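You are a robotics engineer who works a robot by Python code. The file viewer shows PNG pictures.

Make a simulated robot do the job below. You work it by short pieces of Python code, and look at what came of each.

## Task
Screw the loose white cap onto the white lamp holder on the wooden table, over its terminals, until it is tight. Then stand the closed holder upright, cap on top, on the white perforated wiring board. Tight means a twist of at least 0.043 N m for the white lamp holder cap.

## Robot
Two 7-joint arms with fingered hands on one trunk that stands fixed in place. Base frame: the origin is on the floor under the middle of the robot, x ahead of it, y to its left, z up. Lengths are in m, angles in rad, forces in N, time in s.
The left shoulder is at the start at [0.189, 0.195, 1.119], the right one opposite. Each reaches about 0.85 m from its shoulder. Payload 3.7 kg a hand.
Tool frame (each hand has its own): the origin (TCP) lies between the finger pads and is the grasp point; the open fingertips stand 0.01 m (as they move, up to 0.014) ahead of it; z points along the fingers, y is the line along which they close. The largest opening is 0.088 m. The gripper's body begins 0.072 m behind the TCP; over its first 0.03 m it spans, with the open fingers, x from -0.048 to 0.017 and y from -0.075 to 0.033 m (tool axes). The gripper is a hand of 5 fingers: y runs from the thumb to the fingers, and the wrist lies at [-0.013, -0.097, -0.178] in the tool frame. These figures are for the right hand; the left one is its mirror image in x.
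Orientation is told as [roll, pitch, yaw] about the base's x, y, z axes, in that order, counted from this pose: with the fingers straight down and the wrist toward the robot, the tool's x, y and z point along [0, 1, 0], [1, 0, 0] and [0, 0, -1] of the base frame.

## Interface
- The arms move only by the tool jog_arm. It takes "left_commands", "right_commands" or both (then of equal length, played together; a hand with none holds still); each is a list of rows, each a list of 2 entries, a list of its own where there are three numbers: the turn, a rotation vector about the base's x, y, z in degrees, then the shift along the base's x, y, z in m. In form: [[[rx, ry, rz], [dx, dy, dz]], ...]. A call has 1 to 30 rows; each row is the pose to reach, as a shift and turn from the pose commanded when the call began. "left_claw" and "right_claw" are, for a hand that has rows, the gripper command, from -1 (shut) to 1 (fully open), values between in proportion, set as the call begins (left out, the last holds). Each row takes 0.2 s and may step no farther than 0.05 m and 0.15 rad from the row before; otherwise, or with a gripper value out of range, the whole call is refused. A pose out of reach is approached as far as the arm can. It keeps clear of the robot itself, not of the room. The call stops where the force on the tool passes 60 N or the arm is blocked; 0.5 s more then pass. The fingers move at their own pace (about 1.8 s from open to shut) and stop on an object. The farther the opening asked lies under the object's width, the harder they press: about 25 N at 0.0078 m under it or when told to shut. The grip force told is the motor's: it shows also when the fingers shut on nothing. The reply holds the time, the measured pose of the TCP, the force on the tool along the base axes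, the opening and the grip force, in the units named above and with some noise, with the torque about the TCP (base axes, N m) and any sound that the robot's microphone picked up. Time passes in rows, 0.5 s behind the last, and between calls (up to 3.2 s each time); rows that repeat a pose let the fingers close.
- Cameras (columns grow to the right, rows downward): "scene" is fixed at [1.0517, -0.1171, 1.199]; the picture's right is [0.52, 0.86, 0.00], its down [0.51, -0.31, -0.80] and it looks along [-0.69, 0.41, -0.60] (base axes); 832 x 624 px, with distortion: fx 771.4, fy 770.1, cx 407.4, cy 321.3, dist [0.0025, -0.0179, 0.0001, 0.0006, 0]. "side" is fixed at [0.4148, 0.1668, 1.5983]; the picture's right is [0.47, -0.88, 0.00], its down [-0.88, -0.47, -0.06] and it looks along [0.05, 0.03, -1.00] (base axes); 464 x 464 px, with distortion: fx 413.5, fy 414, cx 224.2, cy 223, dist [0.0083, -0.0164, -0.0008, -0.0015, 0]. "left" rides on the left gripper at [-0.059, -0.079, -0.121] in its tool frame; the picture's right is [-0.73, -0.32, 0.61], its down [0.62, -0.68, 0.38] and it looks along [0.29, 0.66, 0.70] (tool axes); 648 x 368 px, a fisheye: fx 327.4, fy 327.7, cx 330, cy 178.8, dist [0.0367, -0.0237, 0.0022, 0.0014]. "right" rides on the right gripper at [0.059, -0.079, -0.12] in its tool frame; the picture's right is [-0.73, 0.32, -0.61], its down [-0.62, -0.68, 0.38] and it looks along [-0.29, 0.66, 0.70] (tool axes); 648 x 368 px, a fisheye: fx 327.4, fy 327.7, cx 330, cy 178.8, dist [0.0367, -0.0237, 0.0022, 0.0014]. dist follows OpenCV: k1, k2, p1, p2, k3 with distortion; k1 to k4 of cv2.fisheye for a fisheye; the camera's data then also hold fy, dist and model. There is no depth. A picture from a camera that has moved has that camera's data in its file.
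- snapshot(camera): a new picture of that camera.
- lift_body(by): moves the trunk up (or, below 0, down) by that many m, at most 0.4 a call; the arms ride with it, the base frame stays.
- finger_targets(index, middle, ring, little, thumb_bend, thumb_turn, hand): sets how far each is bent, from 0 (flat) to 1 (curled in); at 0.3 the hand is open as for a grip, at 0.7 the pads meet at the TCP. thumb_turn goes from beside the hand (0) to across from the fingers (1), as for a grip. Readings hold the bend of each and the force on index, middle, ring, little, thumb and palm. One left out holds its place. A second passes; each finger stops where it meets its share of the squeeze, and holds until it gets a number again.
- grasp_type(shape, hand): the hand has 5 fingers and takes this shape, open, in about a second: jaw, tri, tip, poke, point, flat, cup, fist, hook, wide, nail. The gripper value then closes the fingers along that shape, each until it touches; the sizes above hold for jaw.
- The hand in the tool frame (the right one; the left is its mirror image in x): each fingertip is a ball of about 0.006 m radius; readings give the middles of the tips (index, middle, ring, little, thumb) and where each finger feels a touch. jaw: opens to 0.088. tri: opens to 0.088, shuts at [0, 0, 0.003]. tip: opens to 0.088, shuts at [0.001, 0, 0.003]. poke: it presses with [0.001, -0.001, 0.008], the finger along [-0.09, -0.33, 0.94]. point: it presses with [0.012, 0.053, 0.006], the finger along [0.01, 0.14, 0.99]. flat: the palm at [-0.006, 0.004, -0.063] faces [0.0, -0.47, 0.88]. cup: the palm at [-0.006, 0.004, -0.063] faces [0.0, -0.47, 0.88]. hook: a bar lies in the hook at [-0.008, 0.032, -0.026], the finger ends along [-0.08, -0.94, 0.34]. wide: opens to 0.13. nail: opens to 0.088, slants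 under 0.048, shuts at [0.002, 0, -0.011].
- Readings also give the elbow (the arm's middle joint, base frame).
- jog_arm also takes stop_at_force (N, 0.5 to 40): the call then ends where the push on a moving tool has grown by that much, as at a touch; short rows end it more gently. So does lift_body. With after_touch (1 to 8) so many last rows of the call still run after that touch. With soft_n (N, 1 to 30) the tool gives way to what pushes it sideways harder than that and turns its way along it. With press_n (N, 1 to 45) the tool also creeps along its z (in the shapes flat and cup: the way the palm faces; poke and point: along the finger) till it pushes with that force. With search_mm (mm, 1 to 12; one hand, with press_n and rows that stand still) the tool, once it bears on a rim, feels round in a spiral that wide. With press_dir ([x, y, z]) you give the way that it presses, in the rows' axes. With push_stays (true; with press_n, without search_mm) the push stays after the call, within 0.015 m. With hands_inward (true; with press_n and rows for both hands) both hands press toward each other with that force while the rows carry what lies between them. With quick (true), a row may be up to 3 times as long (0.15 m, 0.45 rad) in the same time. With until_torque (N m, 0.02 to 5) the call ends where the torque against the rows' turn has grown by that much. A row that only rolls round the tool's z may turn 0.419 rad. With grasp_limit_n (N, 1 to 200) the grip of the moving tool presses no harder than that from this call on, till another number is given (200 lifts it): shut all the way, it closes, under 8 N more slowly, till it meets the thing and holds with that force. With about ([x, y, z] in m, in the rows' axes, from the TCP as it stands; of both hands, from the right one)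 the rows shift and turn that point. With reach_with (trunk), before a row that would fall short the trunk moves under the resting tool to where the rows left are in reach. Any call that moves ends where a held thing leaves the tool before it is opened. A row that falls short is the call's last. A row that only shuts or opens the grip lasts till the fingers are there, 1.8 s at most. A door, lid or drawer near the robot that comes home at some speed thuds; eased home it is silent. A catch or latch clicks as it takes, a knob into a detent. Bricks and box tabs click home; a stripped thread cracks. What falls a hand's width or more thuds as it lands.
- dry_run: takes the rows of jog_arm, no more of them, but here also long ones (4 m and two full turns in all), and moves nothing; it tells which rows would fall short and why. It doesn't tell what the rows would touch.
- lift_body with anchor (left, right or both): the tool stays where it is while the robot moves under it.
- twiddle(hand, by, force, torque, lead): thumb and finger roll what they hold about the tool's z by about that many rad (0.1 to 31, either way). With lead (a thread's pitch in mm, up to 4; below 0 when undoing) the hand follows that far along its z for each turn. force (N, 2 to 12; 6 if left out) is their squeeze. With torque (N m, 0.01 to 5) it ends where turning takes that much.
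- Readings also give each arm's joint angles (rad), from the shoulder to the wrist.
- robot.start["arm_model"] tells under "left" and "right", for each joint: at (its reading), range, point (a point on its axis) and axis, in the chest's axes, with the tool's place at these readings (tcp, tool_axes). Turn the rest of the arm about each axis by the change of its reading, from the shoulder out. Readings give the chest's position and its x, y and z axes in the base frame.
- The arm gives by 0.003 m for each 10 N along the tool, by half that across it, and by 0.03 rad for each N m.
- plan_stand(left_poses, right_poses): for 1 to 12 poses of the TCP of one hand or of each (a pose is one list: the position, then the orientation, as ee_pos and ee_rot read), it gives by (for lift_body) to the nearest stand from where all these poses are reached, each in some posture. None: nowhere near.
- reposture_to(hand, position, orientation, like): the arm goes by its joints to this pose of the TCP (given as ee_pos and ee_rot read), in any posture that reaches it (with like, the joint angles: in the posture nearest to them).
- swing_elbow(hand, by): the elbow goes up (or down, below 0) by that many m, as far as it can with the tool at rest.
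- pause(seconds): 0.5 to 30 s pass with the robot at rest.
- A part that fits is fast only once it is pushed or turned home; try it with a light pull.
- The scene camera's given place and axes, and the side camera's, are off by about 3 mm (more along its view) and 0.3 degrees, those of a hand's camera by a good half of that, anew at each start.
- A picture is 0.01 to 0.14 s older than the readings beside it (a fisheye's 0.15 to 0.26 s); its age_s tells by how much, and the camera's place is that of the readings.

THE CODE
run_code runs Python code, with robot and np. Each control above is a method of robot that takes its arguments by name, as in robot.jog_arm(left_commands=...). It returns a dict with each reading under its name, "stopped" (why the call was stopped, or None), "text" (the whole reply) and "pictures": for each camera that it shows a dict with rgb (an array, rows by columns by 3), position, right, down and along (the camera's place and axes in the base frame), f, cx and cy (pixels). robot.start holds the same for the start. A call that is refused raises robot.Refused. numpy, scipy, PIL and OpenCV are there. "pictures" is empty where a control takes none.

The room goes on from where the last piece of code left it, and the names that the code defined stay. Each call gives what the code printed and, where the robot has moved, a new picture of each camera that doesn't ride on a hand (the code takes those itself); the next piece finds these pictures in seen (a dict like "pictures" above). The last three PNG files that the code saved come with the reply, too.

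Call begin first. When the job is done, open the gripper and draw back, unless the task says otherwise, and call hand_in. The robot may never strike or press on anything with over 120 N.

Request:
begin()

```text
The code runs in /workdir/runs/start0.
t: 0.0
left_ee_pos: [0.385, 0.4131, 0.8775]
left_ee_rot: [0.001, 0.0, 0.001]
left_force: [-0.4, 0.4, 0.2]
left_ft_torque: [0.0, -0.01, 0.02]
left_width: 0.0874
left_grasp_force: 0.1
left_shape: jaw
left_bend: [0.3, 0.3, 0.3, 0.3, 0.3, 0.97]
left_finger forces: [0.0, 0.0, 0.0, 0.1, 0.0, 0.0]
left_fingertips: [[-0.0047, 0.0488, 0.0028], [0.0089, 0.05, 0.0035], [0.0233, 0.05, 0.0004], [0.0365, 0.0479, -0.0159], [-0.0004, -0.0498, 0.0018]]
left_joint angles: [-0.319, 0.585, 1.063, 2.503, 1.152, -1.393, 0.01]
left_elbow: [0.009, 0.4014, 0.9276]
right_ee_pos: [0.5288, 0.0338, 0.9024]
right_ee_rot: [0.001, -0.001, 0.002]
right_force: [0.0, 0.7, 1.0]
right_ft_torque: [0.0, 0.02, 0.0]
right_width: 0.0877
right_grasp_force: 0.1
right_shape: jaw
right_bend: [0.3, 0.3, 0.3, 0.3, 0.3, 0.97]
right_finger forces: [0.0, 0.0, 0.0, 0.0, 0.0, 0.1]
right_fingertips: [[0.0049, 0.0491, 0.0009], [-0.0094, 0.0496, 0.0029], [-0.0235, 0.0505, -0.0007], [-0.0359, 0.0475, -0.0163], [-0.0001, -0.0504, 0.0003]]
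right_joint angles: [1.703, 0.326, -1.4, 2.26, -2.47, 1.953, -1.482]
right_elbow: [0.4937, -0.2716, 1.0101]
trunk travel left (down, up): [-0.143, 0.272]
chest position: [0.1711, -0.0001, 1.1279]
chest axes: [[0.8829, 0.0004, -0.4696], [-0.0004, 1.0, 0.0], [0.4696, 0.0002, 0.8829]]
at 0 s; pictures: scene, side
```

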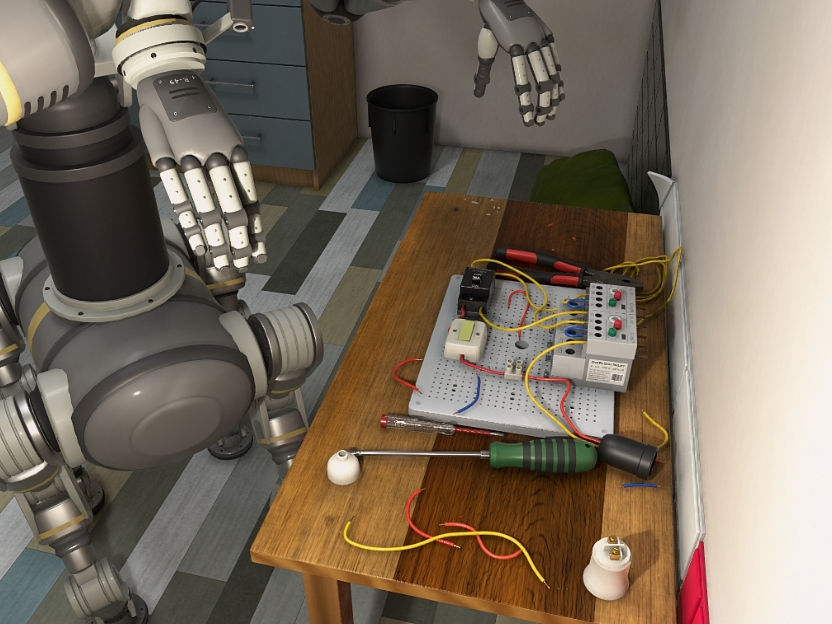

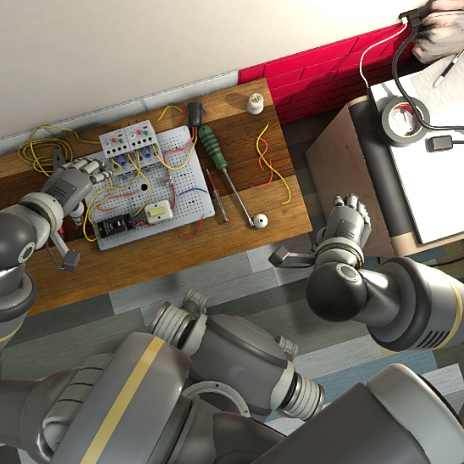

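```python
import numpy as np, cv2, json
from PIL import Image
s=robot.start
print(s.keys())
for k,v in s['pictures'].items():
    print(k,{a:(b if a!='rgb' else b.shape) for a,b in v.items()})
print(s['arm_model'])
def crop(img,box,scale,name):
    im=Image.fromarray(img).crop(box)
    im=im.resize((int(im.width*scale),int(im.height*scale)),Image.LANCZOS); im.save(name)
crop(s['pictures']['scene']['rgb'],(300,380,700,624),3,'a.png')
crop(s['pictures']['side']['rgb'],(60,70,320,270),4.5,'b.png')
crop(s['pictures']['scene']['rgb'],(380,230,680,460),4,'c.png')
```

```text
dict_keys(['stopped', 'text', 't', 'left_ee_pos', 'left_ee_rot', 'left_force', 'left_ft_torque', 'left_width', 'left_grasp_force', 'left_shape', 'left_bend', 'left_finger forces', 'left_fingertips', 'left_joint angles', 'left_elbow', 'right_ee_pos', 'right_ee_rot', 'right_force', 'right_ft_torque', 'right_width', 'right_grasp_force', 'right_shape', 'right_bend', 'right_finger forces', 'right_fingertips', 'right_joint angles', 'right_elbow', 'trunk travel left (down, up)', 'chest position', 'chest axes', 'pictures', 'arm_model'])
scene {'position': array([ 1.0517, -0.1171,  1.199 ]), 'right': array([0.5159, 0.8567, 0.    ]), 'down': array([ 0.5144, -0.3098, -0.7996]), 'along': array([-0.685 ,  0.4125, -0.6005]), 'f': 771.4, 'cx': 407.4, 'cy': 321.3, 'fy': 770.1, 'dist': array([ 0.0025, -0.0179,  0.0001,  0.0006,  0.    ]), 'model': 'radial', 'age_s': 0.101, 'rgb': (624, 832, 3)}
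right {'position': array([0.4497, 0.0928, 1.023 ]), 'right': array([ 0.3245, -0.7255,  0.6069]), 'down': array([-0.6803, -0.6248, -0.3832]), 'along': array([ 0.6572, -0.2885, -0.6963]), 'f': 327.4, 'cx': 330.0, 'cy': 178.8, 'fy': 327.7, 'dist': array([ 0.0367, -0.0237,  0.0022,  0.0014]), 'model': 'fisheye', 'age_s': 0.206, 'rgb': (368, 648, 3)}
left {'position': array([0.3051, 0.3545, 0.9981]), 'right': array([-0.3231, -0.7263, -0.6068]), 'down': array([-0.681 ,  0.6236, -0.3839]), 'along': array([ 0.6573,  0.2891, -0.696 ]), 'f': 327.4, 'cx': 330.0, 'cy': 178.8, 'fy': 327.7, 'dist': array([ 0.0367, -0.0237,  0.0022,  0.0014]), 'model': 'fisheye', 'age_s': 0.224, 'rgb': (368, 648, 3)}
side {'position': array([0.4148, 0.1668, 1.5983]), 'right': array([ 0.4728, -0.8812,  0.    ]), 'down': array([-0.8797, -0.472 , -0.0578]), 'along': array([ 0.0509,  0.0273, -0.9983]), 'f': 413.5, 'cx': 224.2, 'cy': 223.0, 'fy': 414.0, 'dist': array([ 0.0083, -0.0164, -0.0008, -0.0015,  0.    ]), 'model': 'radial', 'age_s': 0.127, 'rgb': (464, 464, 3)}
{'left': {'at': [-0.32027, 0.58556, 1.06325, 2.50333, 1.15174, -1.39295, 0.01047], 'range': [[-1.15192, 2.96706], [-0.40143, 2.56563], [-2.56563, 2.56563], [0.03491, 2.51327], [-2.86234, 2.86234], [-2.00713, 2.00713], [-3.00197, 3.00197]], 'point': [[0.02, 0.125, 0.0], [0.02, 0.195, 0.0], [-0.0062, 0.2502, -0.079], [-0.0489, 0.4008, -0.2541], [0.0178, 0.4272, -0.1805], [0.1382, 0.4252, -0.0098], [0.188, 0.4252, -0.033]], 'axis': [[0.0, -1.0, 0.0], [0.9492, 0.0, -0.3148], [0.2623, -0.5526, 0.7911], [0.745, -0.4051, -0.53], [-0.5761, 0.0099, -0.8173], [-0.0041, -0.9999, -0.0092], [-0.9064, -0.0002, 0.4225]], 'slides': [False, False, False, False, False, False, False], 'tcp': [0.3072, 0.4126, -0.1213], 'tool_axes': [[-0.0004, 1.0, -0.0003], [0.8829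, 0.0004, 0.4696], [0.4696, -0.0001, -0.8829]]}, 'right': {'at': [1.70362, 0.32568, -1.39906, 2.2602, -2.47034, 1.95372, -1.48196], 'range': [[-1.15192, 2.96706], [-0.40143, 2.56563], [-2.56563, 2.56563], [0.03491, 2.51327], [-2.86234, 2.86234], [-2.00713, 2.00713], [-3.00197, 3.00197]], 'point': [[0.02, -0.125, 0.0], [0.02, -0.195, 0.0], [0.1138, -0.2269, 0.0125], [0.3412, -0.2735, 0.0481], [0.3318, -0.1723, 0.0632], [0.2537, 0.0207, 0.0806], [0.3036, 0.0207, 0.0573]], 'axis': [[0.0, -1.0, 0.0], [0.1324, 0.0, -0.9912], [0.9391, -0.32, 0.1254], [-0.1847, -0.162, 0.9694], [-0.3737, 0.9238, 0.0832], [-0.4208, -0.0889, -0.9028], [0.9064, 0.0001, -0.4224]], 'slides': [False, False, False, False, False, False, False], 'tcp': [0.4228, 0.0333, -0.0309], 'tool_axes': [[-0.0001, 1.0, -0.0001], [0.8829, 0.0002, 0.4696], [0.4696, 0.0, -0.8829]]}}
at 0 s; pictures: a.png, b.png, c.png
```

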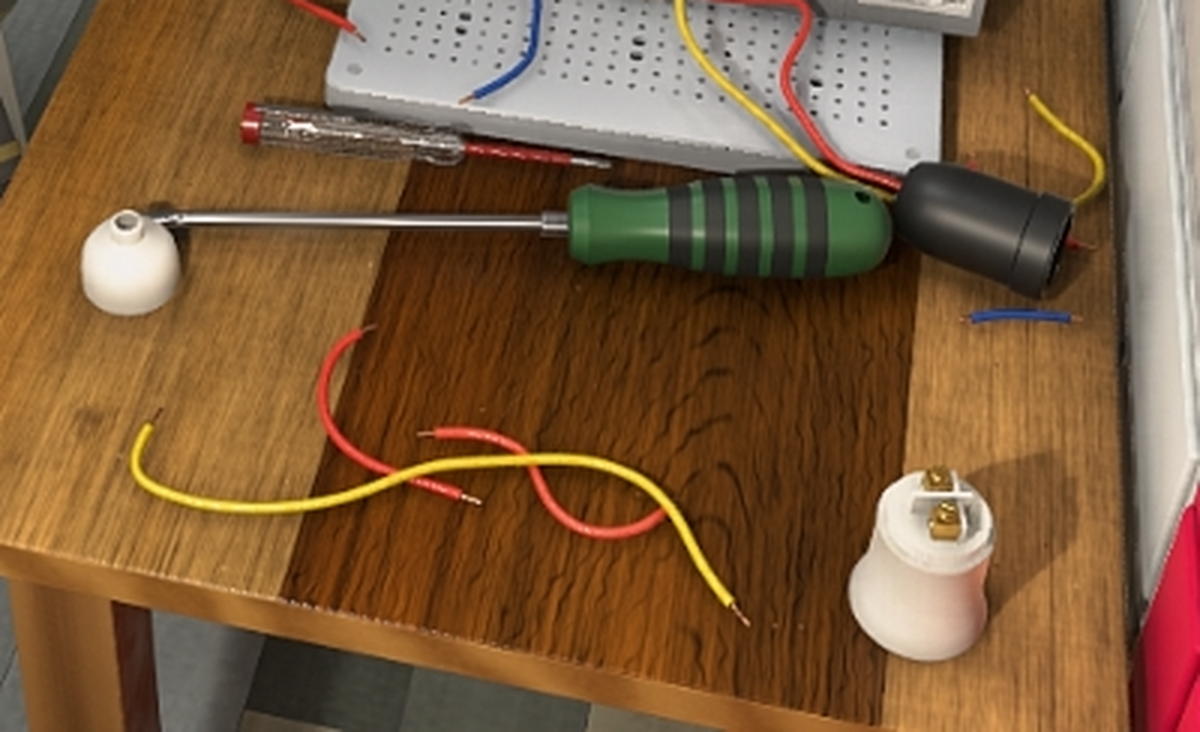

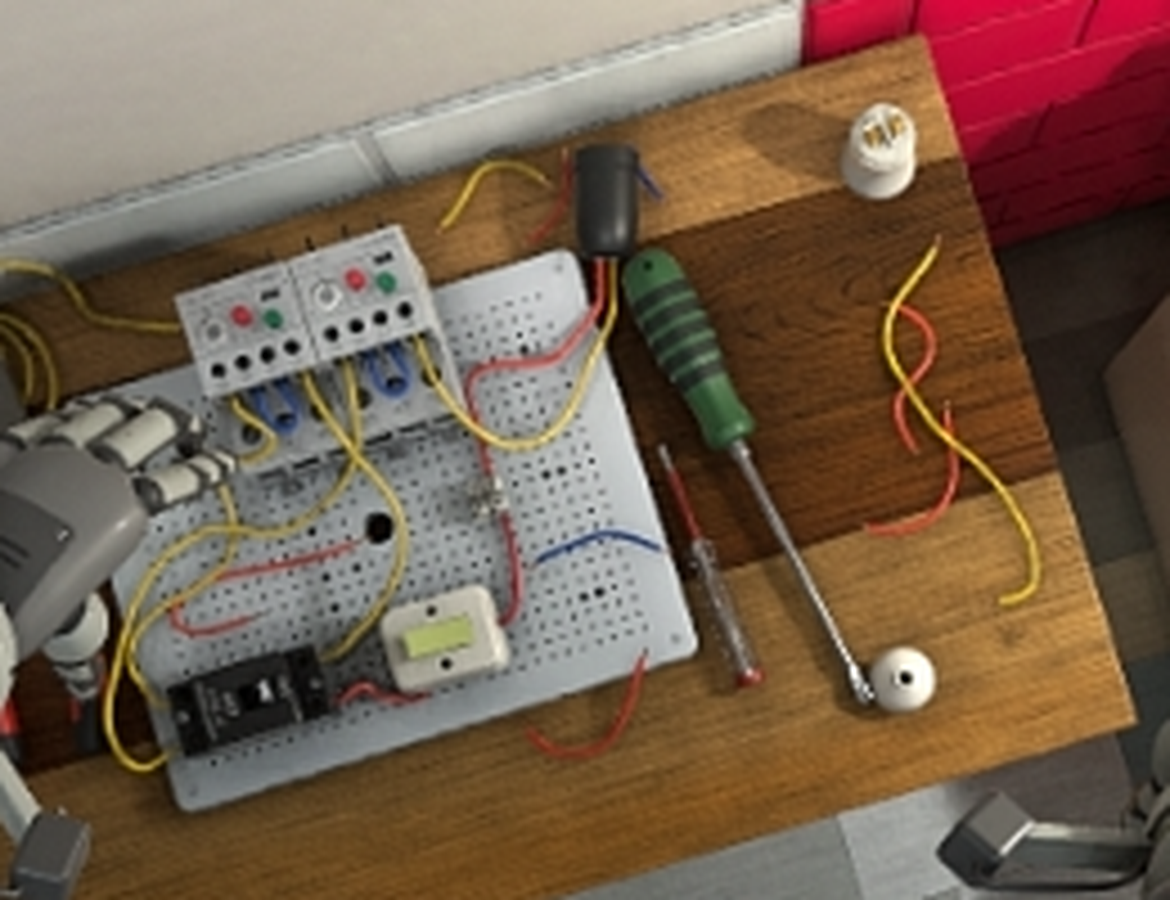

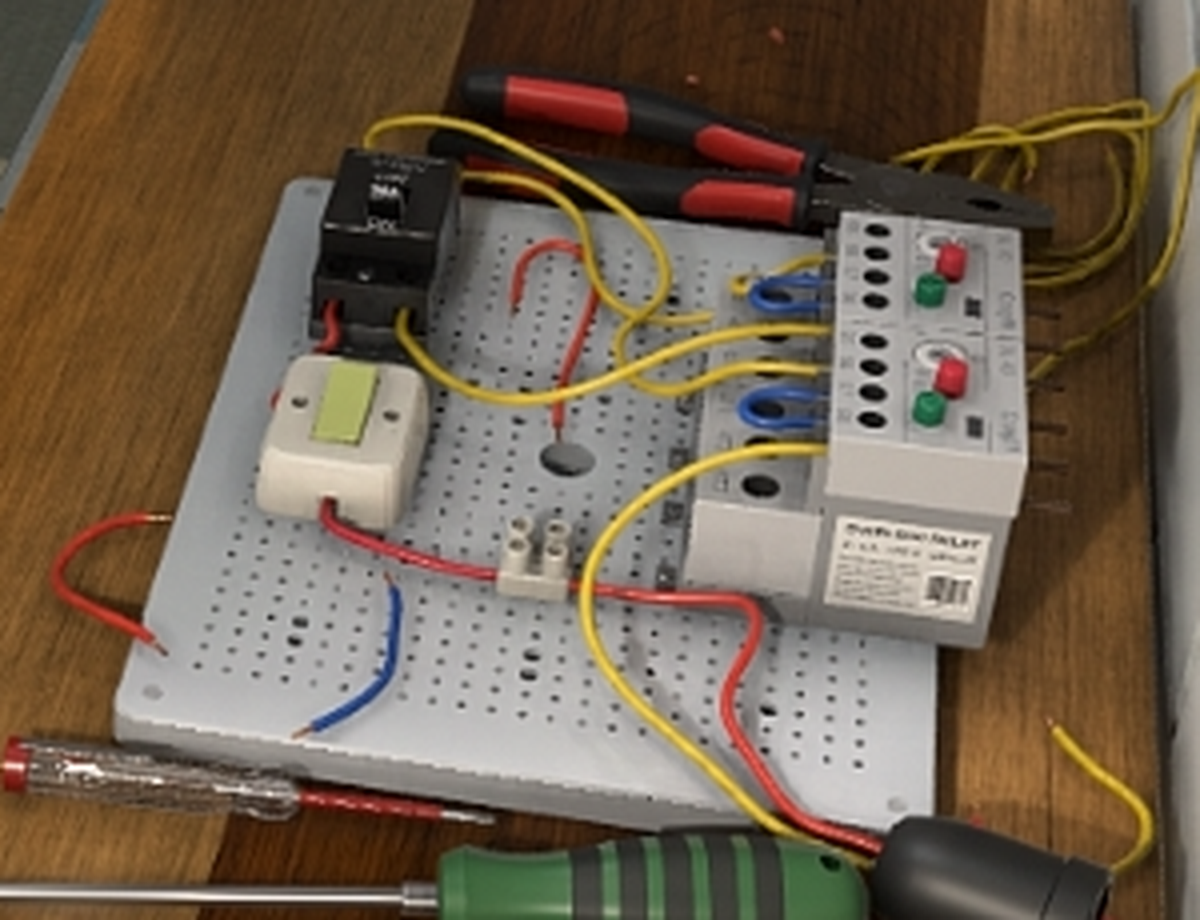

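```python
from scipy.spatial.transform import Rotation as Rot
def ray(cam,uv):
    K=np.array([[cam['f'],0,cam['cx']],[0,cam['fy'],cam['cy']],[0,0,1.]])
    p=np.array(uv,float).reshape(-1,1,2)
    if cam['model']=='fisheye': n=cv2.fisheye.undistortPoints(p,K,np.array(cam['dist'],float))
    else: n=cv2.undistortPoints(p,K,np.array(cam['dist'],float))
    n=n.reshape(2)
    d=cam['right']*n[0]+cam['down']*n[1]+cam['along']
    return np.array(cam['position']),d/np.linalg.norm(d)
def proj(cam,P):
    P=np.atleast_2d(np.array(P,float))-cam['position']
    c=np.stack([P@cam['right'],P@cam['down'],P@cam['along']],1)
    K=np.array([[cam['f'],0,cam['cx']],[0,cam['fy'],cam['cy']],[0,0,1.]])
    if cam['model']=='fisheye':
        uv,_=cv2.fisheye.projectPoints(c.reshape(-1,1,3),np.zeros(3),np.zeros(3),K,np.array(cam['dist'],float))
    else: uv,_=cv2.projectPoints(c,np.zeros(3),np.zeros(3),K,np.array(cam['dist'],float))
    return uv.reshape(-1,2)
def tri(obs):
    A=np.zeros((3,3));b=np.zeros(3);L=[]
    for cam,uv in obs:
        o,d=ray(cam,uv);M=np.eye(3)-np.outer(d,d);A+=M;b+=M@o;L.append((o,M))
    P=np.linalg.solve(A,b)
    return P,[float(np.linalg.norm(M@(P-o))) for o,M in L]
def onz(cam,uv,z):
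    o,d=ray(cam,uv);return o+d*(z-o[2])/d[2]
np.set_printoptions(precision=4,suppress=True,linewidth=160)
S0=s['pictures']['scene'];D0=s['pictures']['side']
a=lambda x,y:(300+x/3-.5+.5/3,380+y/3-.5+.5/3)
b=lambda x,y:(60+x/4.5-.5,70+y/4.5-.5)
c=lambda x,y:(380+x/4-.5,230+y/4-.5)
pts={'captop':(a(127,221),b(904,678)),
'holder top':(a(940,497),b(884,130)),
'board corner hole':(c(153,692),b(677,638)),
'board corner hole2':(c(897,804),b(561,269)),
'board corner hole3':(c(312,190),b(191,792)),
'board big hole':(c(567,459),b(378,527)),
'yellow end':(a(747,624),b(940,238)),
'table corner':((251,550),b(1136,720)),
'blue end':(c(297,736),b(665,550)),
'sd hole':(a(863,197),b(647,265)),
'red btn':(c(952,368),b(355,280)),
}
for k,(p,q) in pts.items(): print(k,*tri([(S0,p),(D0,q)]))
Image.fromarray(s['pictures']['right']['rgb']).resize((1296,736),Image.LANCZOS).save('a.png')
Image.fromarray(s['pictures']['left']['rgb']).resize((1296,736),Image.LANCZOS).save('b.png')
```

```text
captop [0.5156 0.121  0.5825] [0.0017600854598767547, 0.0017600854598768126]
holder top [0.7699 0.2703 0.6106] [0.0015611375911515435, 0.0015611375911514726]
board corner hole [0.477  0.2416 0.5688] [0.0015637389065691837, 0.0015637389065692939]
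board corner hole2 [0.6285 0.3966 0.5716] [0.0016991159794049898, 0.0016991159794049846]
board corner hole3 [0.2744 0.4369 0.5663] [0.000472234419300332, 0.0004722344193002599]
board big hole [0.4525 0.4167 0.5689] [0.0007509751604526823, 0.0007509751604526412]
yellow end [0.7491 0.2189 0.5577] [0.0020189551043659298, 0.0020189551043657194]
table corner [ 0.5594 -0.006   0.5526] [0.002305996081875444, 0.002305996081875431]
blue end [0.5161 0.2691 0.5695] [0.00021796570131358802, 0.00021796570131339397]
sd hole [0.6487 0.3515 0.5898] [0.0011166901331220017, 0.0011166901331218137]
red btn [0.5562 0.4688 0.6526] [0.0012127806178929832, 0.0012127806178929672]
at 0 s; pictures: a.png, b.png
```

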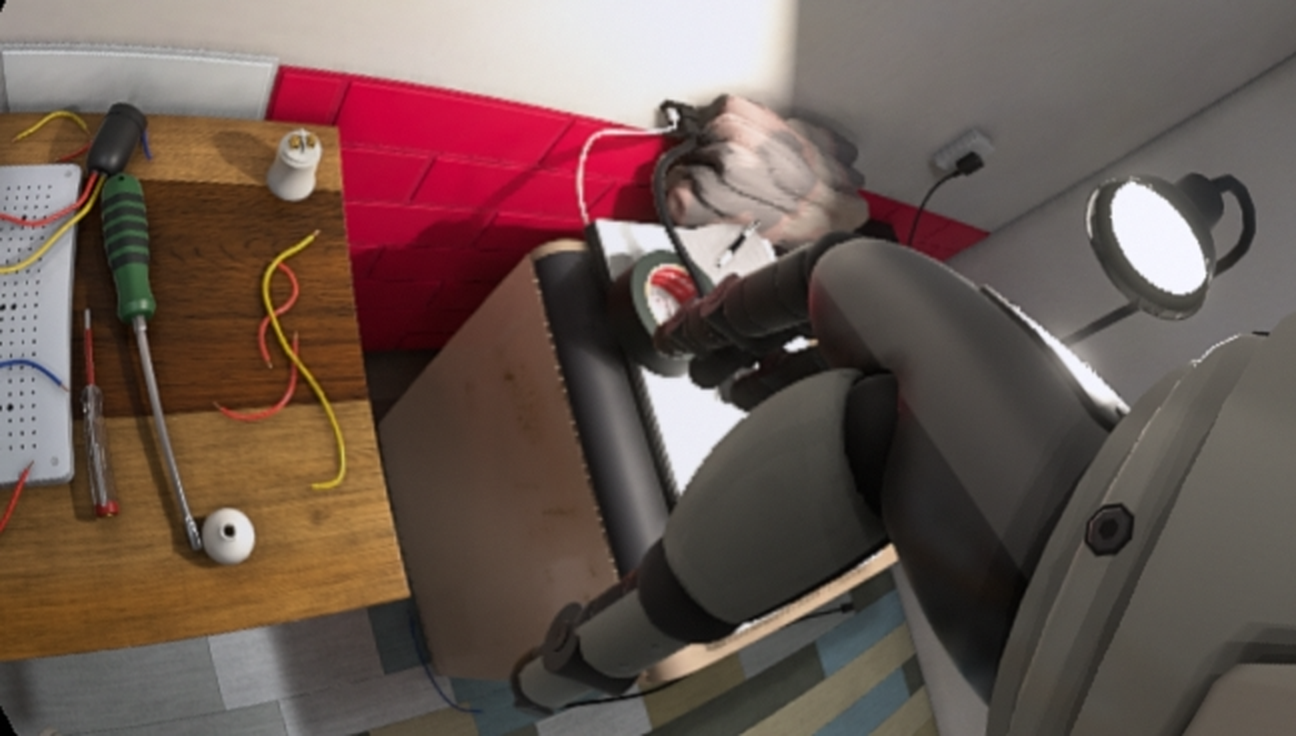

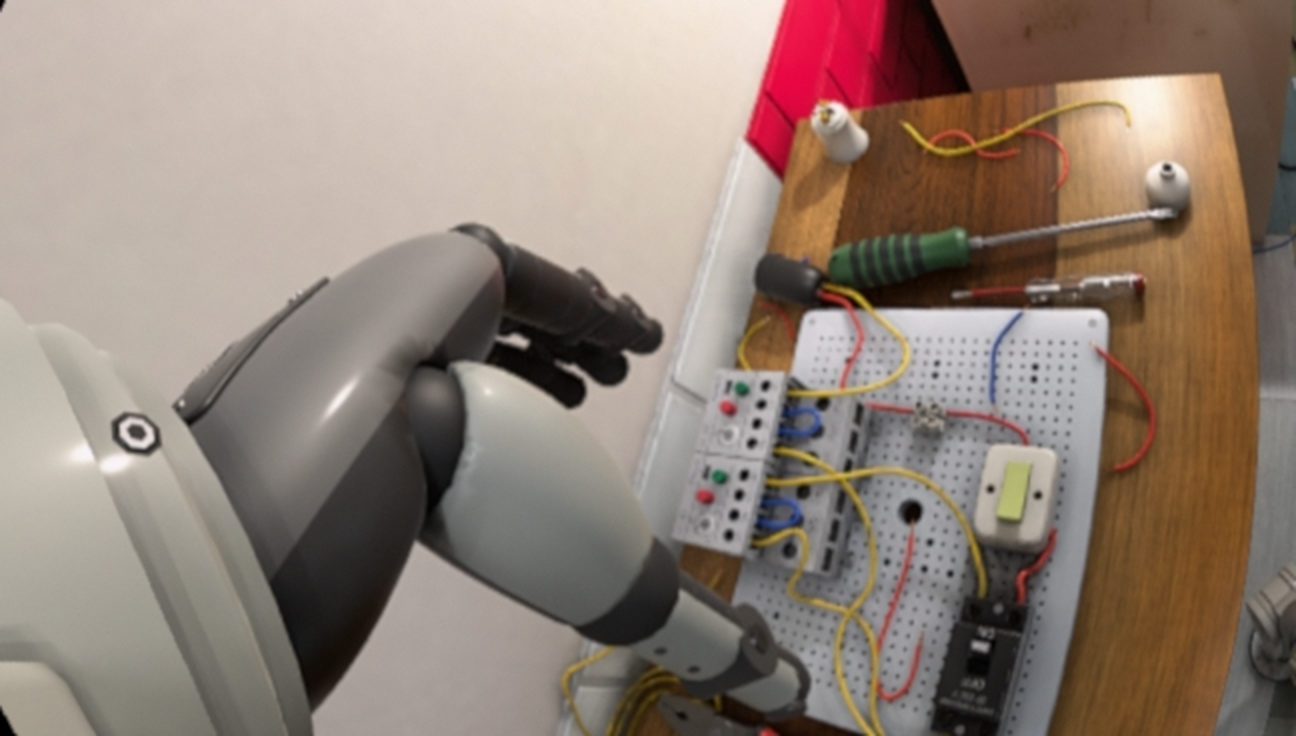

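```python
R0c=s['pictures']['right'];L0c=s['pictures']['left']
h=lambda x,y:(x/2-.25,y/2-.25)
print('cap',tri([(S0,a(127,221)),(D0,b(904,678)),(R0c,h(229,531)),(L0c,h(1167,168))]))
print('cap RL',tri([(R0c,h(229,531)),(L0c,h(1167,168))]))
print('corner',tri([(D0,b(1136,720)),(R0c,h(410,597)),(L0c,h(1219,74))]))
print('corner back',tri([(D0,b(922,35)),(R0c,h(338,126))]))
print('tile top',tri([(D0,(238.5,70)),(R0c,h(278,60)),(L0c,h(745,139))]))
for uv in [b(922,35),b(0,305),b(1136,720),(0,318),b(1000,247)]: print(uv,onz(D0,uv,0.553))
for uv in [(661,215),(668,400),(678,620),(251,550),(424,194)]: print('S',uv,onz(S0,uv,0.553))
print('desk corner',tri([(D0,(347,103)),(R0c,h(533,252))]))
print('tape',tri([(D0,(403,120)),(R0c,h(672,290))]))
RB=np.array([[0,1,0],[1,0,0],[0,0,-1.]]).T
def e2R(e): return Rot.from_euler('xyz',e).as_matrix()@RB
def R2e(R): return Rot.from_matrix(R@RB.T).as_euler('xyz')
last=s
def pose(hand,r=None):
    r=r or last
    return np.array(r[hand+'_ee_pos']),e2R(r[hand+'_ee_rot'])
def show(r,hands=('left','right'),extra=()):
    print('t',r['t'],'stopped',r['stopped'])
    for hd in hands:
        print(' ',hd,'pos',np.array(r[hd+'_ee_pos']),'rot',np.degrees(r[hd+'_ee_rot']).round(1),'F',r[hd+'_force'],'T',r[hd+'_ft_torque'],'w',r[hd+'_width'],'g',r[hd+'_grasp_force'],'ff',r[hd+'_finger forces'])
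        for e in extra: print('    ',e,r.get(hd+'_'+e))
def rows_to(hand,p,R=None,step=0.03,astep=0.1,hold=0,p0=None,Rs=None):
    pp,RR=pose(hand)
    if p0 is not None: pp=p0
    if Rs is not None: RR=Rs
    dp=np.array(p)-pp
    rv=np.zeros(3) if R is None else Rot.from_matrix(R@RR.T).as_rotvec()
    n=int(max(1,np.ceil(np.linalg.norm(dp)/step),np.ceil(np.linalg.norm(rv)/astep)))
    rows=[[list(map(float,np.degrees(rv*i/n))),list(map(float,dp*i/n))] for i in range(1,n+1)]
    return rows+[rows[-1]]*hold
def jog(hand,rows,claw=None,**kw):
    global last
    k={hand+'_commands':rows}
    if claw is not None: k[hand+'_claw']=claw
    last=robot.jog_arm(**k,**kw); return last
def move(hand,p,R=None,step=0.03,astep=0.1,hold=1,claw=None,**kw):
    rows=rows_to(hand,p,R,step,astep,hold)
    assert len(rows)<=30,len(rows)
    r=jog(hand,rows,claw,**kw); show(r,(hand,)); return r
def snap(n):
    return robot.snapshot(camera=n)['pictures'][n]
def yawR(d): return e2R([0,0,np.radians(d)])
def sideR(az,tilt,hand='right'):
    az=np.radians(az);t=np.radians(tilt)
    z=np.array([np.cos(az)*np.cos(t),np.sin(az)*np.cos(t),-np.sin(t)])
    up=np.array([np.cos(az)*np.sin(t),np.sin(az)*np.sin(t),np.cos(t)])
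    x=up if hand=='right' else -up
    return np.stack([x,np.cross(z,x),z],1)
for yw in (45,20,0,-20,-45):
    print(yw,robot.plan_stand(left_poses=[[0.77,0.27,0.59,0,0,np.radians(yw)]])['text'])
```

```text
cap (array([0.5154, 0.1202, 0.585 ]), [0.002969921575205647, 0.0010876701445284727, 0.0017724999986244798, 0.0024783824157695576])
cap RL (array([0.5131, 0.1209, 0.5911]), [4.20603573696804e-06, 4.2060357370503845e-06])
corner (array([ 0.5563, -0.0067,  0.5588]), [0.0015739416080832892, 0.0015305365273176547, 0.0005597293640200871])
corner back (array([0.8443, 0.2826, 0.5608]), [0.0021949033325633573, 0.002194903332563342])
tile top (array([0.8043, 0.34  , 0.621 ]), [0.0033564837357774415, 0.0033073136737648183, 0.0006940022391712892])
(264.3888888888889, 77.27777777777777) [0.8489 0.2817 0.553 ]
(59.5, 137.27777777777777) [0.4622 0.6697 0.553 ]
(311.94444444444446, 229.5) [ 0.5586 -0.0082  0.553 ]
(0, 318) [-0.0051  0.5754  0.553 ]
(281.72222222222223, 124.38888888888889) [0.761  0.1849 0.553 ]
S (661, 215) [0.2788 0.8538 0.553 ]
S (668, 400) [0.6177 0.5175 0.553 ]
S (678, 620) [0.8357 0.3034 0.553 ]
S (251, 550) [ 0.5607 -0.004   0.553 ]
S (424, 194) [0.0048 0.5479 0.553 ]
desk corner (array([0.8891, 0.0649, 0.5539]), [0.002173935454317912, 0.0021739354543178903])
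tape (array([ 0.8723, -0.0522,  0.651 ]), [0.008772658262221565, 0.008772658262221615])
45 by: -0.1
20 by: -0.1
0 by: -0.1
-20 by: -0.1
-45 by: -0.1
at 0 s; pictures: scene, side
```

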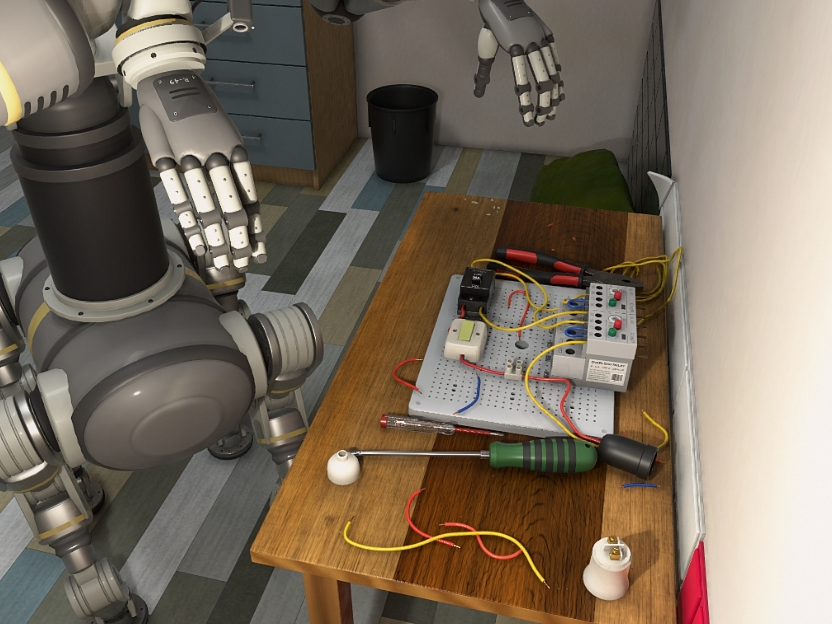

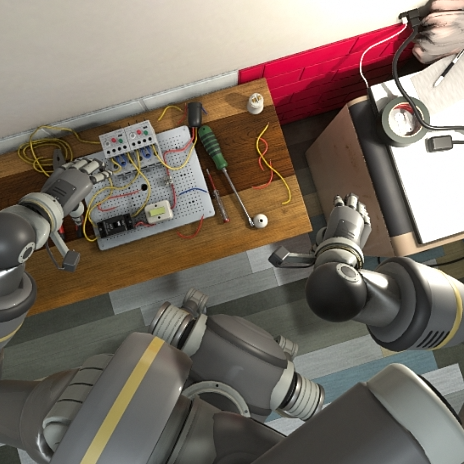

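```python
W=np.array([0.555,0.065,0.582])
for az in (60,90,110,135):
  for tl in (15,30,45):
    e=R2e(sideR(az,tl))
    r=robot.plan_stand(right_poses=[list(W)+list(e)])
    print(az,tl,np.degrees(e).round(0),r['text'])
for yw in (45,0,-45,-90,-135,-180):
    print(yw,robot.plan_stand(left_poses=[[W[0],W[1],0.61,0,0,np.radians(yw)]])['text'])
rv=Rot.from_matrix(sideR(90,30)@pose('right')[1].T).as_rotvec()
print(robot.dry_run(right_commands=[[list(np.degrees(rv)),list(W-pose('right')[0])]])['text'])
```

```text
60 15 [ 75.   0. -30.] by: -0.1
60 30 [ 60.   0. -30.] by: -0.1
60 45 [ 45.   0. -30.] by: 0.0
90 15 [75.  0.  0.] by: -0.1
90 30 [60.  0.  0.] by: -0.1
90 45 [45.  0. -0.] by: 0.0
110 15 [75.  0. 20.] by: -0.1
110 30 [60.  0. 20.] by: -0.1
110 45 [45.  0. 20.] by: -0.1
135 15 [75.  0. 45.] by: -0.1
135 30 [60.  0. 45.] by: -0.1
135 45 [45.  0. 45.] by: -0.1
45 by: 0.0
0 by: 0.0
-45 by: 0.0
-90 by: 0.0
-135 by: -0.1
-180 by: -0.1
right hand would fall short: row 1 (row 1: joint 5 at its end (1 is at the shoulder); short by 0.193 m and 0.628 rad; another posture of the arm reaches the last pose; with reach_with the robot looks for a place from which the rows are in reach)
right fingertips at the last pose, as now bent (base frame): [[0.605, 0.069, 0.585], [0.606, 0.063, 0.573], [0.606, 0.053, 0.562], [0.604, 0.033, 0.559], [0.506, 0.065, 0.582]]
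at 0 s; pictures: scene, side
```

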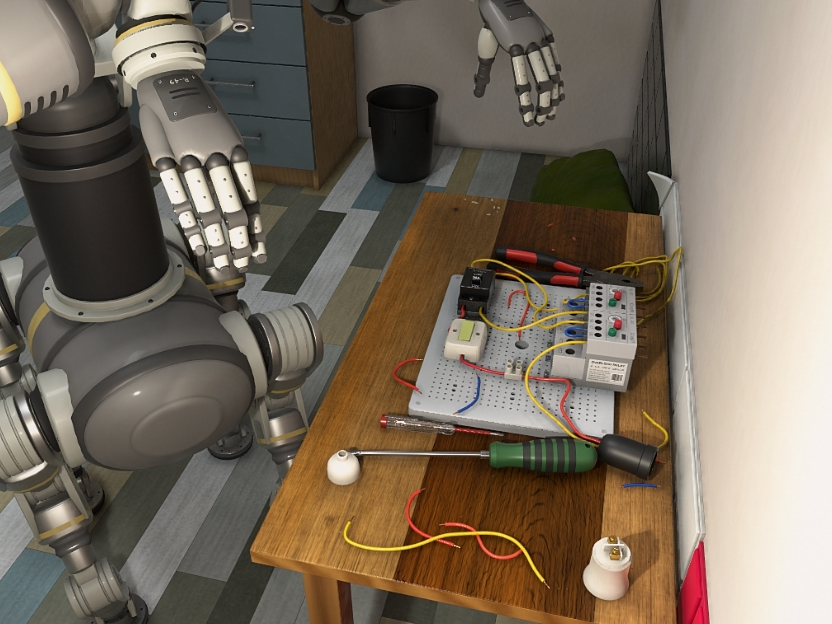

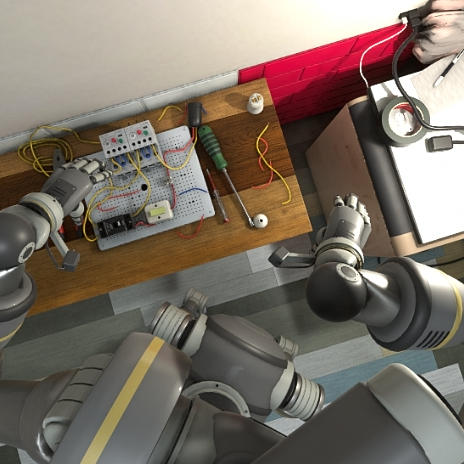

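```python
from scipy.optimize import least_squares
AM=s['arm_model']
def chest(r=None):
    r=r or last
    return np.array(r['chest position']),np.array(r['chest axes']).T
def fk(hand,q,ch=None):
    m=AM[hand];cp,cR=ch or chest()
    R=np.eye(3);t=np.zeros(3);P=[]
    for i in range(7):
        p=np.array(m['point'][i]);ax=np.array(m['axis'][i]);ax=ax/np.linalg.norm(ax)
        P.append(cp+cR@(R@p+t))
        Ri=Rot.from_rotvec(ax*(q[i]-m['at'][i])).as_matrix()
        t=R@(p-Ri@p)+t;R=R@Ri
    return cp+cR@(R@np.array(m['tcp'])+t), cR@R@np.array(m['tool_axes']).T, np.array(P)
for hd in('left','right'):
    p,R,P=fk(hd,s[hd+'_joint angles']);print(p,R2e(R));print(P)
def ik(hand,p,R,q0,ch=None,w=0.003):
    rg=np.array(AM[hand]['range']);mid=rg.mean(1);half=(rg[:,1]-rg[:,0])/2
    def f(q):
        pp,RR,_=fk(hand,q,ch)
        return np.r_[pp-p,0.2*Rot.from_matrix(RR@R.T).as_rotvec(),w*((q-mid)/half)**3]
    o=least_squares(f,np.clip(q0,rg[:,0]+1e-3,rg[:,1]-1e-3),bounds=(rg[:,0],rg[:,1]),max_nfev=100)
    return o.x,np.linalg.norm(o.fun[:6])
def iks(hand,p,R,ch=None,n=14):
    rg=np.array(AM[hand]['range']);rs=np.random.RandomState(0);out=[]
    for i in range(n):
        q,e=ik(hand,np.array(p),R,rs.uniform(rg[:,0],rg[:,1]),ch)
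        if e<0.002 and all(np.abs(q-o).max()>0.3 for o in out): out.append(q)
    return out
cp,cR=chest();ch2=(cp-[0,0,0.1],cR)
for az,tl in ((70,30),(90,30),(110,30)):
    print('right',az,tl)
    for q in iks('right',W,sideR(az,tl),ch2): print('  ',q.round(2),'elbow',fk('right',q,ch2)[2][3],'wrist',fk('right',q,ch2)[2][5])
for yw in (0,-45,-90):
    print('left',yw)
    for q in iks('left',[W[0],W[1],0.61],yawR(yw),ch2): print('  ',q.round(2),'elbow',fk('left',q,ch2)[2][3],'wrist',fk('left',q,ch2)[2][5])
for yw in (30,0,-45):
    print('left holder',yw)
    for q in iks('left',[.77,.27,0.59],yawR(yw),ch2): print('  ',q.round(2),'elbow',fk('left',q,ch2)[2][3],'wrist',fk('left',q,ch2)[2][5])
```

```text
[0.3854 0.4126 0.8766] [-0.0007 -0.0009  0.0009]
[[0.1887 0.1249 1.1185]
 [0.1887 0.1949 1.1185]
 [0.1285 0.25   1.061 ]
 [0.0086 0.4005 0.9262]
 [0.102  0.427  0.9599]
 [0.2884 0.4252 1.0543]
 [0.3215 0.4252 1.0105]]
[0.5296 0.0333 0.9015] [-0.0006  0.0013  0.001 ]
[[ 0.1888 -0.1251  1.1185]
 [ 0.1888 -0.1951  1.1185]
 [ 0.2775 -0.227   1.0854]
 [ 0.4949 -0.2736  1.0099]
 [ 0.4937 -0.1723  1.0276]
 [ 0.433   0.0207  1.0795]
 [ 0.466   0.0207  1.0354]]
right 70 30
   [ 0.18 -0.12 -0.33  1.8  -2.86  0.44 -2.44] elbow [ 0.1168 -0.1448  0.6961] wrist [ 0.4091 -0.0526  0.6599]
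   [ 0.36  0.2  -0.66  1.8  -0.3  -0.45  1.65] elbow [ 0.1685 -0.2438  0.6886] wrist [ 0.409  -0.0524  0.66  ]
   [ 1.6   0.33 -2.3   1.8  -0.53 -1.21 -2.93] elbow [ 0.4687 -0.2818  0.8578] wrist [ 0.4091 -0.0525  0.6599]
right 90 30
   [ 0.51  0.33 -0.68  1.74 -2.51  0.41 -2.3 ] elbow [ 0.2188 -0.2864  0.6985] wrist [ 0.4581 -0.0954  0.66  ]
   [ 0.59  0.42 -0.82  1.74  0.46 -0.34  1.12] elbow [ 0.2416 -0.3098  0.7092] wrist [ 0.458  -0.0953  0.66  ]
   [ 1.64  0.45 -2.27  1.74 -0.82 -0.76 -2.87] elbow [ 0.4638 -0.3179  0.8737] wrist [ 0.4581 -0.0954  0.6599]
right 110 30
   [ 0.94  0.55 -1.15  1.58 -1.56  0.3  -2.91] elbow [ 0.3312 -0.3446  0.7557] wrist [ 0.5186 -0.1187  0.6602]
   [ 1.31  0.6  -1.68  1.58  0.74  0.06  1.37] elbow [ 0.3998 -0.357   0.8162] wrist [ 0.5186 -0.1188  0.66  ]
   [ 0.74  0.42 -0.82  1.58  1.41 -0.54  0.18] elbow [ 0.2859 -0.3121  0.7209] wrist [ 0.5187 -0.1188  0.66  ]
   [ 1.35  0.59 -1.74  1.58 -2.03 -0.09 -2.1 ] elbow [ 0.4083 -0.3556  0.8244] wrist [ 0.5187 -0.1188  0.66  ]
left 0
   [ 0.69  0.43 -0.8   2.09 -0.04 -1.49  0.89] elbow [0.2724 0.314  0.7177] wrist [0.4582 0.0776 0.7878]
   [ 1.67  0.62 -1.94  2.09 -2.83  1.35 -1.33] elbow [0.451  0.3649 0.9003] wrist [0.4583 0.0776 0.7879]
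   [ 0.38 -0.05 -0.35  2.09  2.86  1.39 -2.86] elbow [0.1814 0.1682 0.6855] wrist [0.4581 0.0773 0.7878]
left -45
   [ 0.49  0.15 -0.28  2.04 -2.72  1.4   2.74] elbow [0.2193 0.238  0.6885] wrist [0.4955 0.1425 0.7878]
   [ 1.47  0.82 -1.64  2.04 -2.6   0.79 -2.4 ] elbow [0.3935 0.4191 0.879 ] wrist [0.4955 0.1424 0.7878]
   [ 1.02  0.76 -1.09  2.04  0.59 -0.98  0.37] elbow [0.3331 0.4045 0.802 ] wrist [0.4955 0.1424 0.7878]
left -90
   [ 1.18  0.72 -1.12  1.8  -1.79  1.02  2.38] elbow [0.3681 0.3951 0.8201] wrist [0.5676 0.1618 0.7878]
   [ 1.19  0.73 -1.14  1.8   1.36 -1.01 -0.76] elbow [0.3705 0.3966 0.8237] wrist [0.5676 0.1618 0.7878]
left holder 30
   [ 1.29  0.6  -1.03  1.26  0.36 -1.15  1.23] elbow [0.4066 0.3626 0.8286] wrist [0.6798 0.2325 0.7678]
   [ 2.01 -0.37  2.38  1.26  2.15  0.22  2.09] elbow [0.5053 0.0947 0.9818] wrist [0.6799 0.2326 0.7678]
   [ 1.72  0.66 -1.8   1.26 -2.47  0.96 -1.54] elbow [0.4513 0.3755 0.9181] wrist [0.6799 0.2325 0.7678]
   [ 0.99  0.02  0.09  1.26  2.84  1.17 -2.68] elbow [0.3736 0.2051 0.7404] wrist [0.6799 0.2324 0.7678]
left holder 0
   [ 1.23  0.67 -0.92  1.26  0.64 -0.86  0.57] elbow [0.3875 0.3835 0.8273] wrist [0.6732 0.2826 0.7678]
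   [ 1.35 -0.4   1.17  1.26  2.72  1.02  2.2 ] elbow [0.438  0.0904 0.822 ] wrist [0.6733 0.2827 0.7678]
   [ 1.66  0.76 -1.71  1.26 -2.33  0.61 -2.17] elbow [0.4288 0.4023 0.9135] wrist [0.6732 0.2826 0.7678]
   [ 1.06  0.51 -0.51  1.26  0.48 -0.98  0.32] elbow [0.3711 0.3447 0.7819] wrist [0.6732 0.2826 0.7678]
   [ 1.97 -0.31  2.28  1.26  2.34  0.64  1.5 ] elbow [0.5095 0.1155 0.9691] wrist [0.6733 0.2827 0.7678]
left holder -45
   [ 1.54  0.7  -1.41  0.93 -1.27  0.69  2.28] elbow [0.4286 0.3869 0.8872] wrist [0.7105 0.3474 0.7678]
   [ 1.83 -0.14  2.07  0.93  2.16  1.15  1.19] elbow [0.5098 0.1761 0.9279] wrist [0.7105 0.3474 0.7678]
   [ 1.26  0.58 -0.71  0.93  1.33 -0.96 -0.85] elbow [0.4078 0.3597 0.8275] wrist [0.7104 0.3474 0.7678]
at 0 s; pictures: none, as the robot has not moved
```

```python
Pk=np.array([0.52,-0.08,0.86])
q,e=ik('right',Pk,sideR(90,30),np.array([0.59,0.42,-0.82,1.74,0.46,-0.34,1.12]));print(q,e)
q0=np.array(last['right_joint angles'])
for t in np.linspace(0,1,6):
    p,R,P=fk('right',q0+(q-q0)*t);print(p,P[3],P[5])
last=robot.reposture_to(hand='right',position=list(Pk),orientation=list(R2e(sideR(90,30))),like=list(q))
show(last,extra=('joint angles','elbow'))
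```

```text
[ 0.3689  0.8352 -0.3111  2.3636  0.8885 -0.6555  1.0924] 5.440671884185168e-05
[0.5296 0.0333 0.9015] [ 0.4949 -0.2736  1.0099] [0.433  0.0207 1.0795]
[0.3946 0.1012 0.9094] [ 0.4507 -0.3078  0.9442] [ 0.4541 -0.0216  1.0596]
[0.3805 0.1104 1.0351] [ 0.3907 -0.3419  0.8964] [ 0.4667 -0.0732  1.0278]
[0.495  0.0505 1.0794] [ 0.3218 -0.3751  0.8704] [ 0.465  -0.1299  0.9915]
[ 0.5729 -0.0281  0.9824] [ 0.2521 -0.4066  0.8677] [ 0.4489 -0.1871  0.9593]
[ 0.52 -0.08  0.86] [ 0.1897 -0.4357  0.8867] [ 0.423  -0.2403  0.938 ]
t 4.8 stopped None
  left pos [0.385  0.4131 0.8775] rot [0.1 0.  0.1] F [1.7, 0.3, -0.3] T [0.0, 0.02, -0.01] w 0.0874 g 0.0 ff [0.0, 0.1, 0.0, 0.0, 0.0, 0.1]
     joint angles [-0.321, 0.585, 1.063, 2.503, 1.152, -1.393, 0.01]
     elbow [0.009, 0.4014, 0.9276]
  right pos [ 0.5198 -0.0802  0.8598] rot [60.2 -0.1 -0.1] F [0.1, -0.3, -0.2] T [0.02, -0.01, 0.0] w 0.0879 g 0.0 ff [0.0, 0.0, 0.1, 0.1, 0.1, 0.0]
     joint angles [0.367, 0.841, -0.316, 2.361, 0.883, -0.642, 1.1]
     elbow [0.1894, -0.4364, 0.8863]
at 5 s; pictures: scene, side
```

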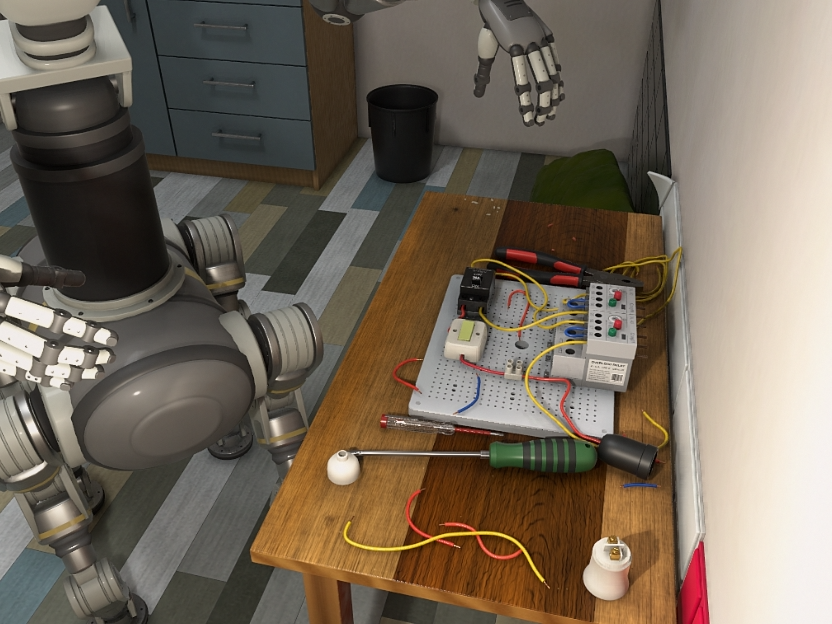

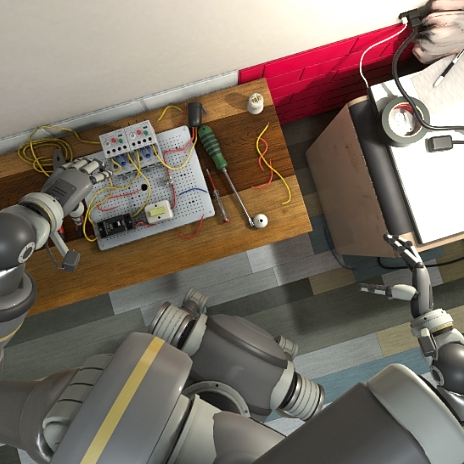

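```python
move('left',[0.58,0.25,0.88],yawR(0))
last=robot.lift_body(by=-0.1);show(last,extra=('joint angles','elbow'));print(last['chest position'],last['chest axes'],last['trunk travel left (down, up)'])
for sh in('tip','tri'):
    last=robot.grasp_type(shape=sh,hand='right');show(last,('right',),extra=('fingertips','bend'))
    r=jog('right',[[[0,0,0],[0,0,0]]]*3,claw=-0.2);show(last,('right',),extra=('fingertips','bend'))
    crop(snap('scene')['rgb'],(0,280,260,520),3,sh+'.png')
```

```text
t 5.5 stopped None
  left pos [0.4007 0.402  0.8772] rot [0.2 0.  0.2] F [-0.6, 0.3, -0.6] T [0.0, -0.01, -0.03] w 0.0874 g 0.0 ff [0.1, 0.0, 0.0, 0.0, 0.0, 0.1]
t 7.2 stopped None
  left pos [0.3853 0.4027 0.7171] rot [-0.1 18.4  0.1] F [-0.2, -0.5, -0.8] T [0.0, 0.01, 0.03] w 0.0874 g 0.2 ff [0.0, 0.1, 0.1, 0.0, 0.1, 0.0]
     joint angles [-0.316, 0.648, 1.012, 2.51, 1.117, -1.367, 0.093]
     elbow [0.0433, 0.4154, 0.8931]
  right pos [ 0.5129 -0.0799  0.7308] rot [59.9  6.   0. ] F [-0.2, -0.6, 0.2] T [0.0, 0.0, -0.02] w 0.0879 g 0.1 ff [0.0, 0.1, 0.0, 0.1, 0.0, 0.0]
     joint angles [0.356, 0.817, -0.185, 2.512, 0.824, -0.663, 1.079]
     elbow [0.1858, -0.4362, 0.7907]
[0.2481, -0.0, 1.0273] [[0.6851, 0.0, -0.7284], [0.0, 1.0, 0.0], [0.7284, 0.0, 0.6851]] [-0.043, 0.372]
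t 8.1 stopped None
  right pos [ 0.5127 -0.0791  0.7299] rot [59.9  6.   0. ] F [0.0, 0.0, 0.2] T [-0.03, -0.02, -0.01] w 0.086 g 0.2 ff [0.0, 0.0, 0.0, 0.0, 0.0, 0.1]
     fingertips [[-0.0003, 0.0478, 0.002], [-0.0082, -0.0027, -0.0362], [-0.0223, -0.006, -0.044], [-0.0308, -0.008, -0.0463], [-0.0001, -0.0504, 0.0003]]
     bend [0.31, 0.9, 0.93, 0.92, 0.33, 0.97]
t 10.1 stopped None
  right pos [ 0.5127 -0.0791  0.7297] rot [59.9  6.   0. ] F [0.9, 0.6, 0.6] T [0.01, 0.0, 0.0] w 0.036 g 0.0 ff [0.0, 0.0, 0.0, 0.0, 0.0, 0.0]
     fingertips [[0.0, 0.0232, 0.0032], [-0.0078, -0.0033, -0.0395], [-0.0211, -0.0067, -0.046], [-0.0308, -0.0076, -0.052], [0.0009, -0.0247, 0.0028]]
     bend [0.54, 0.93, 0.95, 0.96, 0.54, 1.0]
t 11.0 stopped None
  right pos [ 0.5127 -0.0791  0.7296] rot [59.9  6.   0. ] F [0.3, 0.2, 0.7] T [-0.01, -0.05, -0.03] w 0.0793 g 0.1 ff [0.0, 0.0, 0.0, 0.0, 0.0, 0.0]
     fingertips [[0.007, 0.0475, 0.0024], [-0.0067, 0.0449, 0.0044], [-0.0211, -0.0067, -0.046], [-0.0308, -0.0076, -0.052], [0.0001, -0.0492, 0.0006]]
     bend [0.31, 0.34, 0.95, 0.96, 0.35, 0.98]
t 13.1 stopped None
  right pos [ 0.5127 -0.0791  0.7296] rot [59.9  6.   0. ] F [0.1, 0.2, 0.0] T [0.01, -0.01, -0.04] w 0.0354 g 0.1 ff [0.0, 0.0, 0.1, 0.0, 0.0, 0.0]
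     fingertips [[0.0076, 0.0228, 0.0022], [-0.0059, 0.0227, 0.0025], [-0.0211, -0.0067, -0.046], [-0.0308, -0.0076, -0.052], [0.0, -0.024, 0.0023]]
     bend [0.55, 0.55, 0.95, 0.96, 0.54, 1.0]
at 13 s; pictures: scene, side, tip.png, tri.png
```

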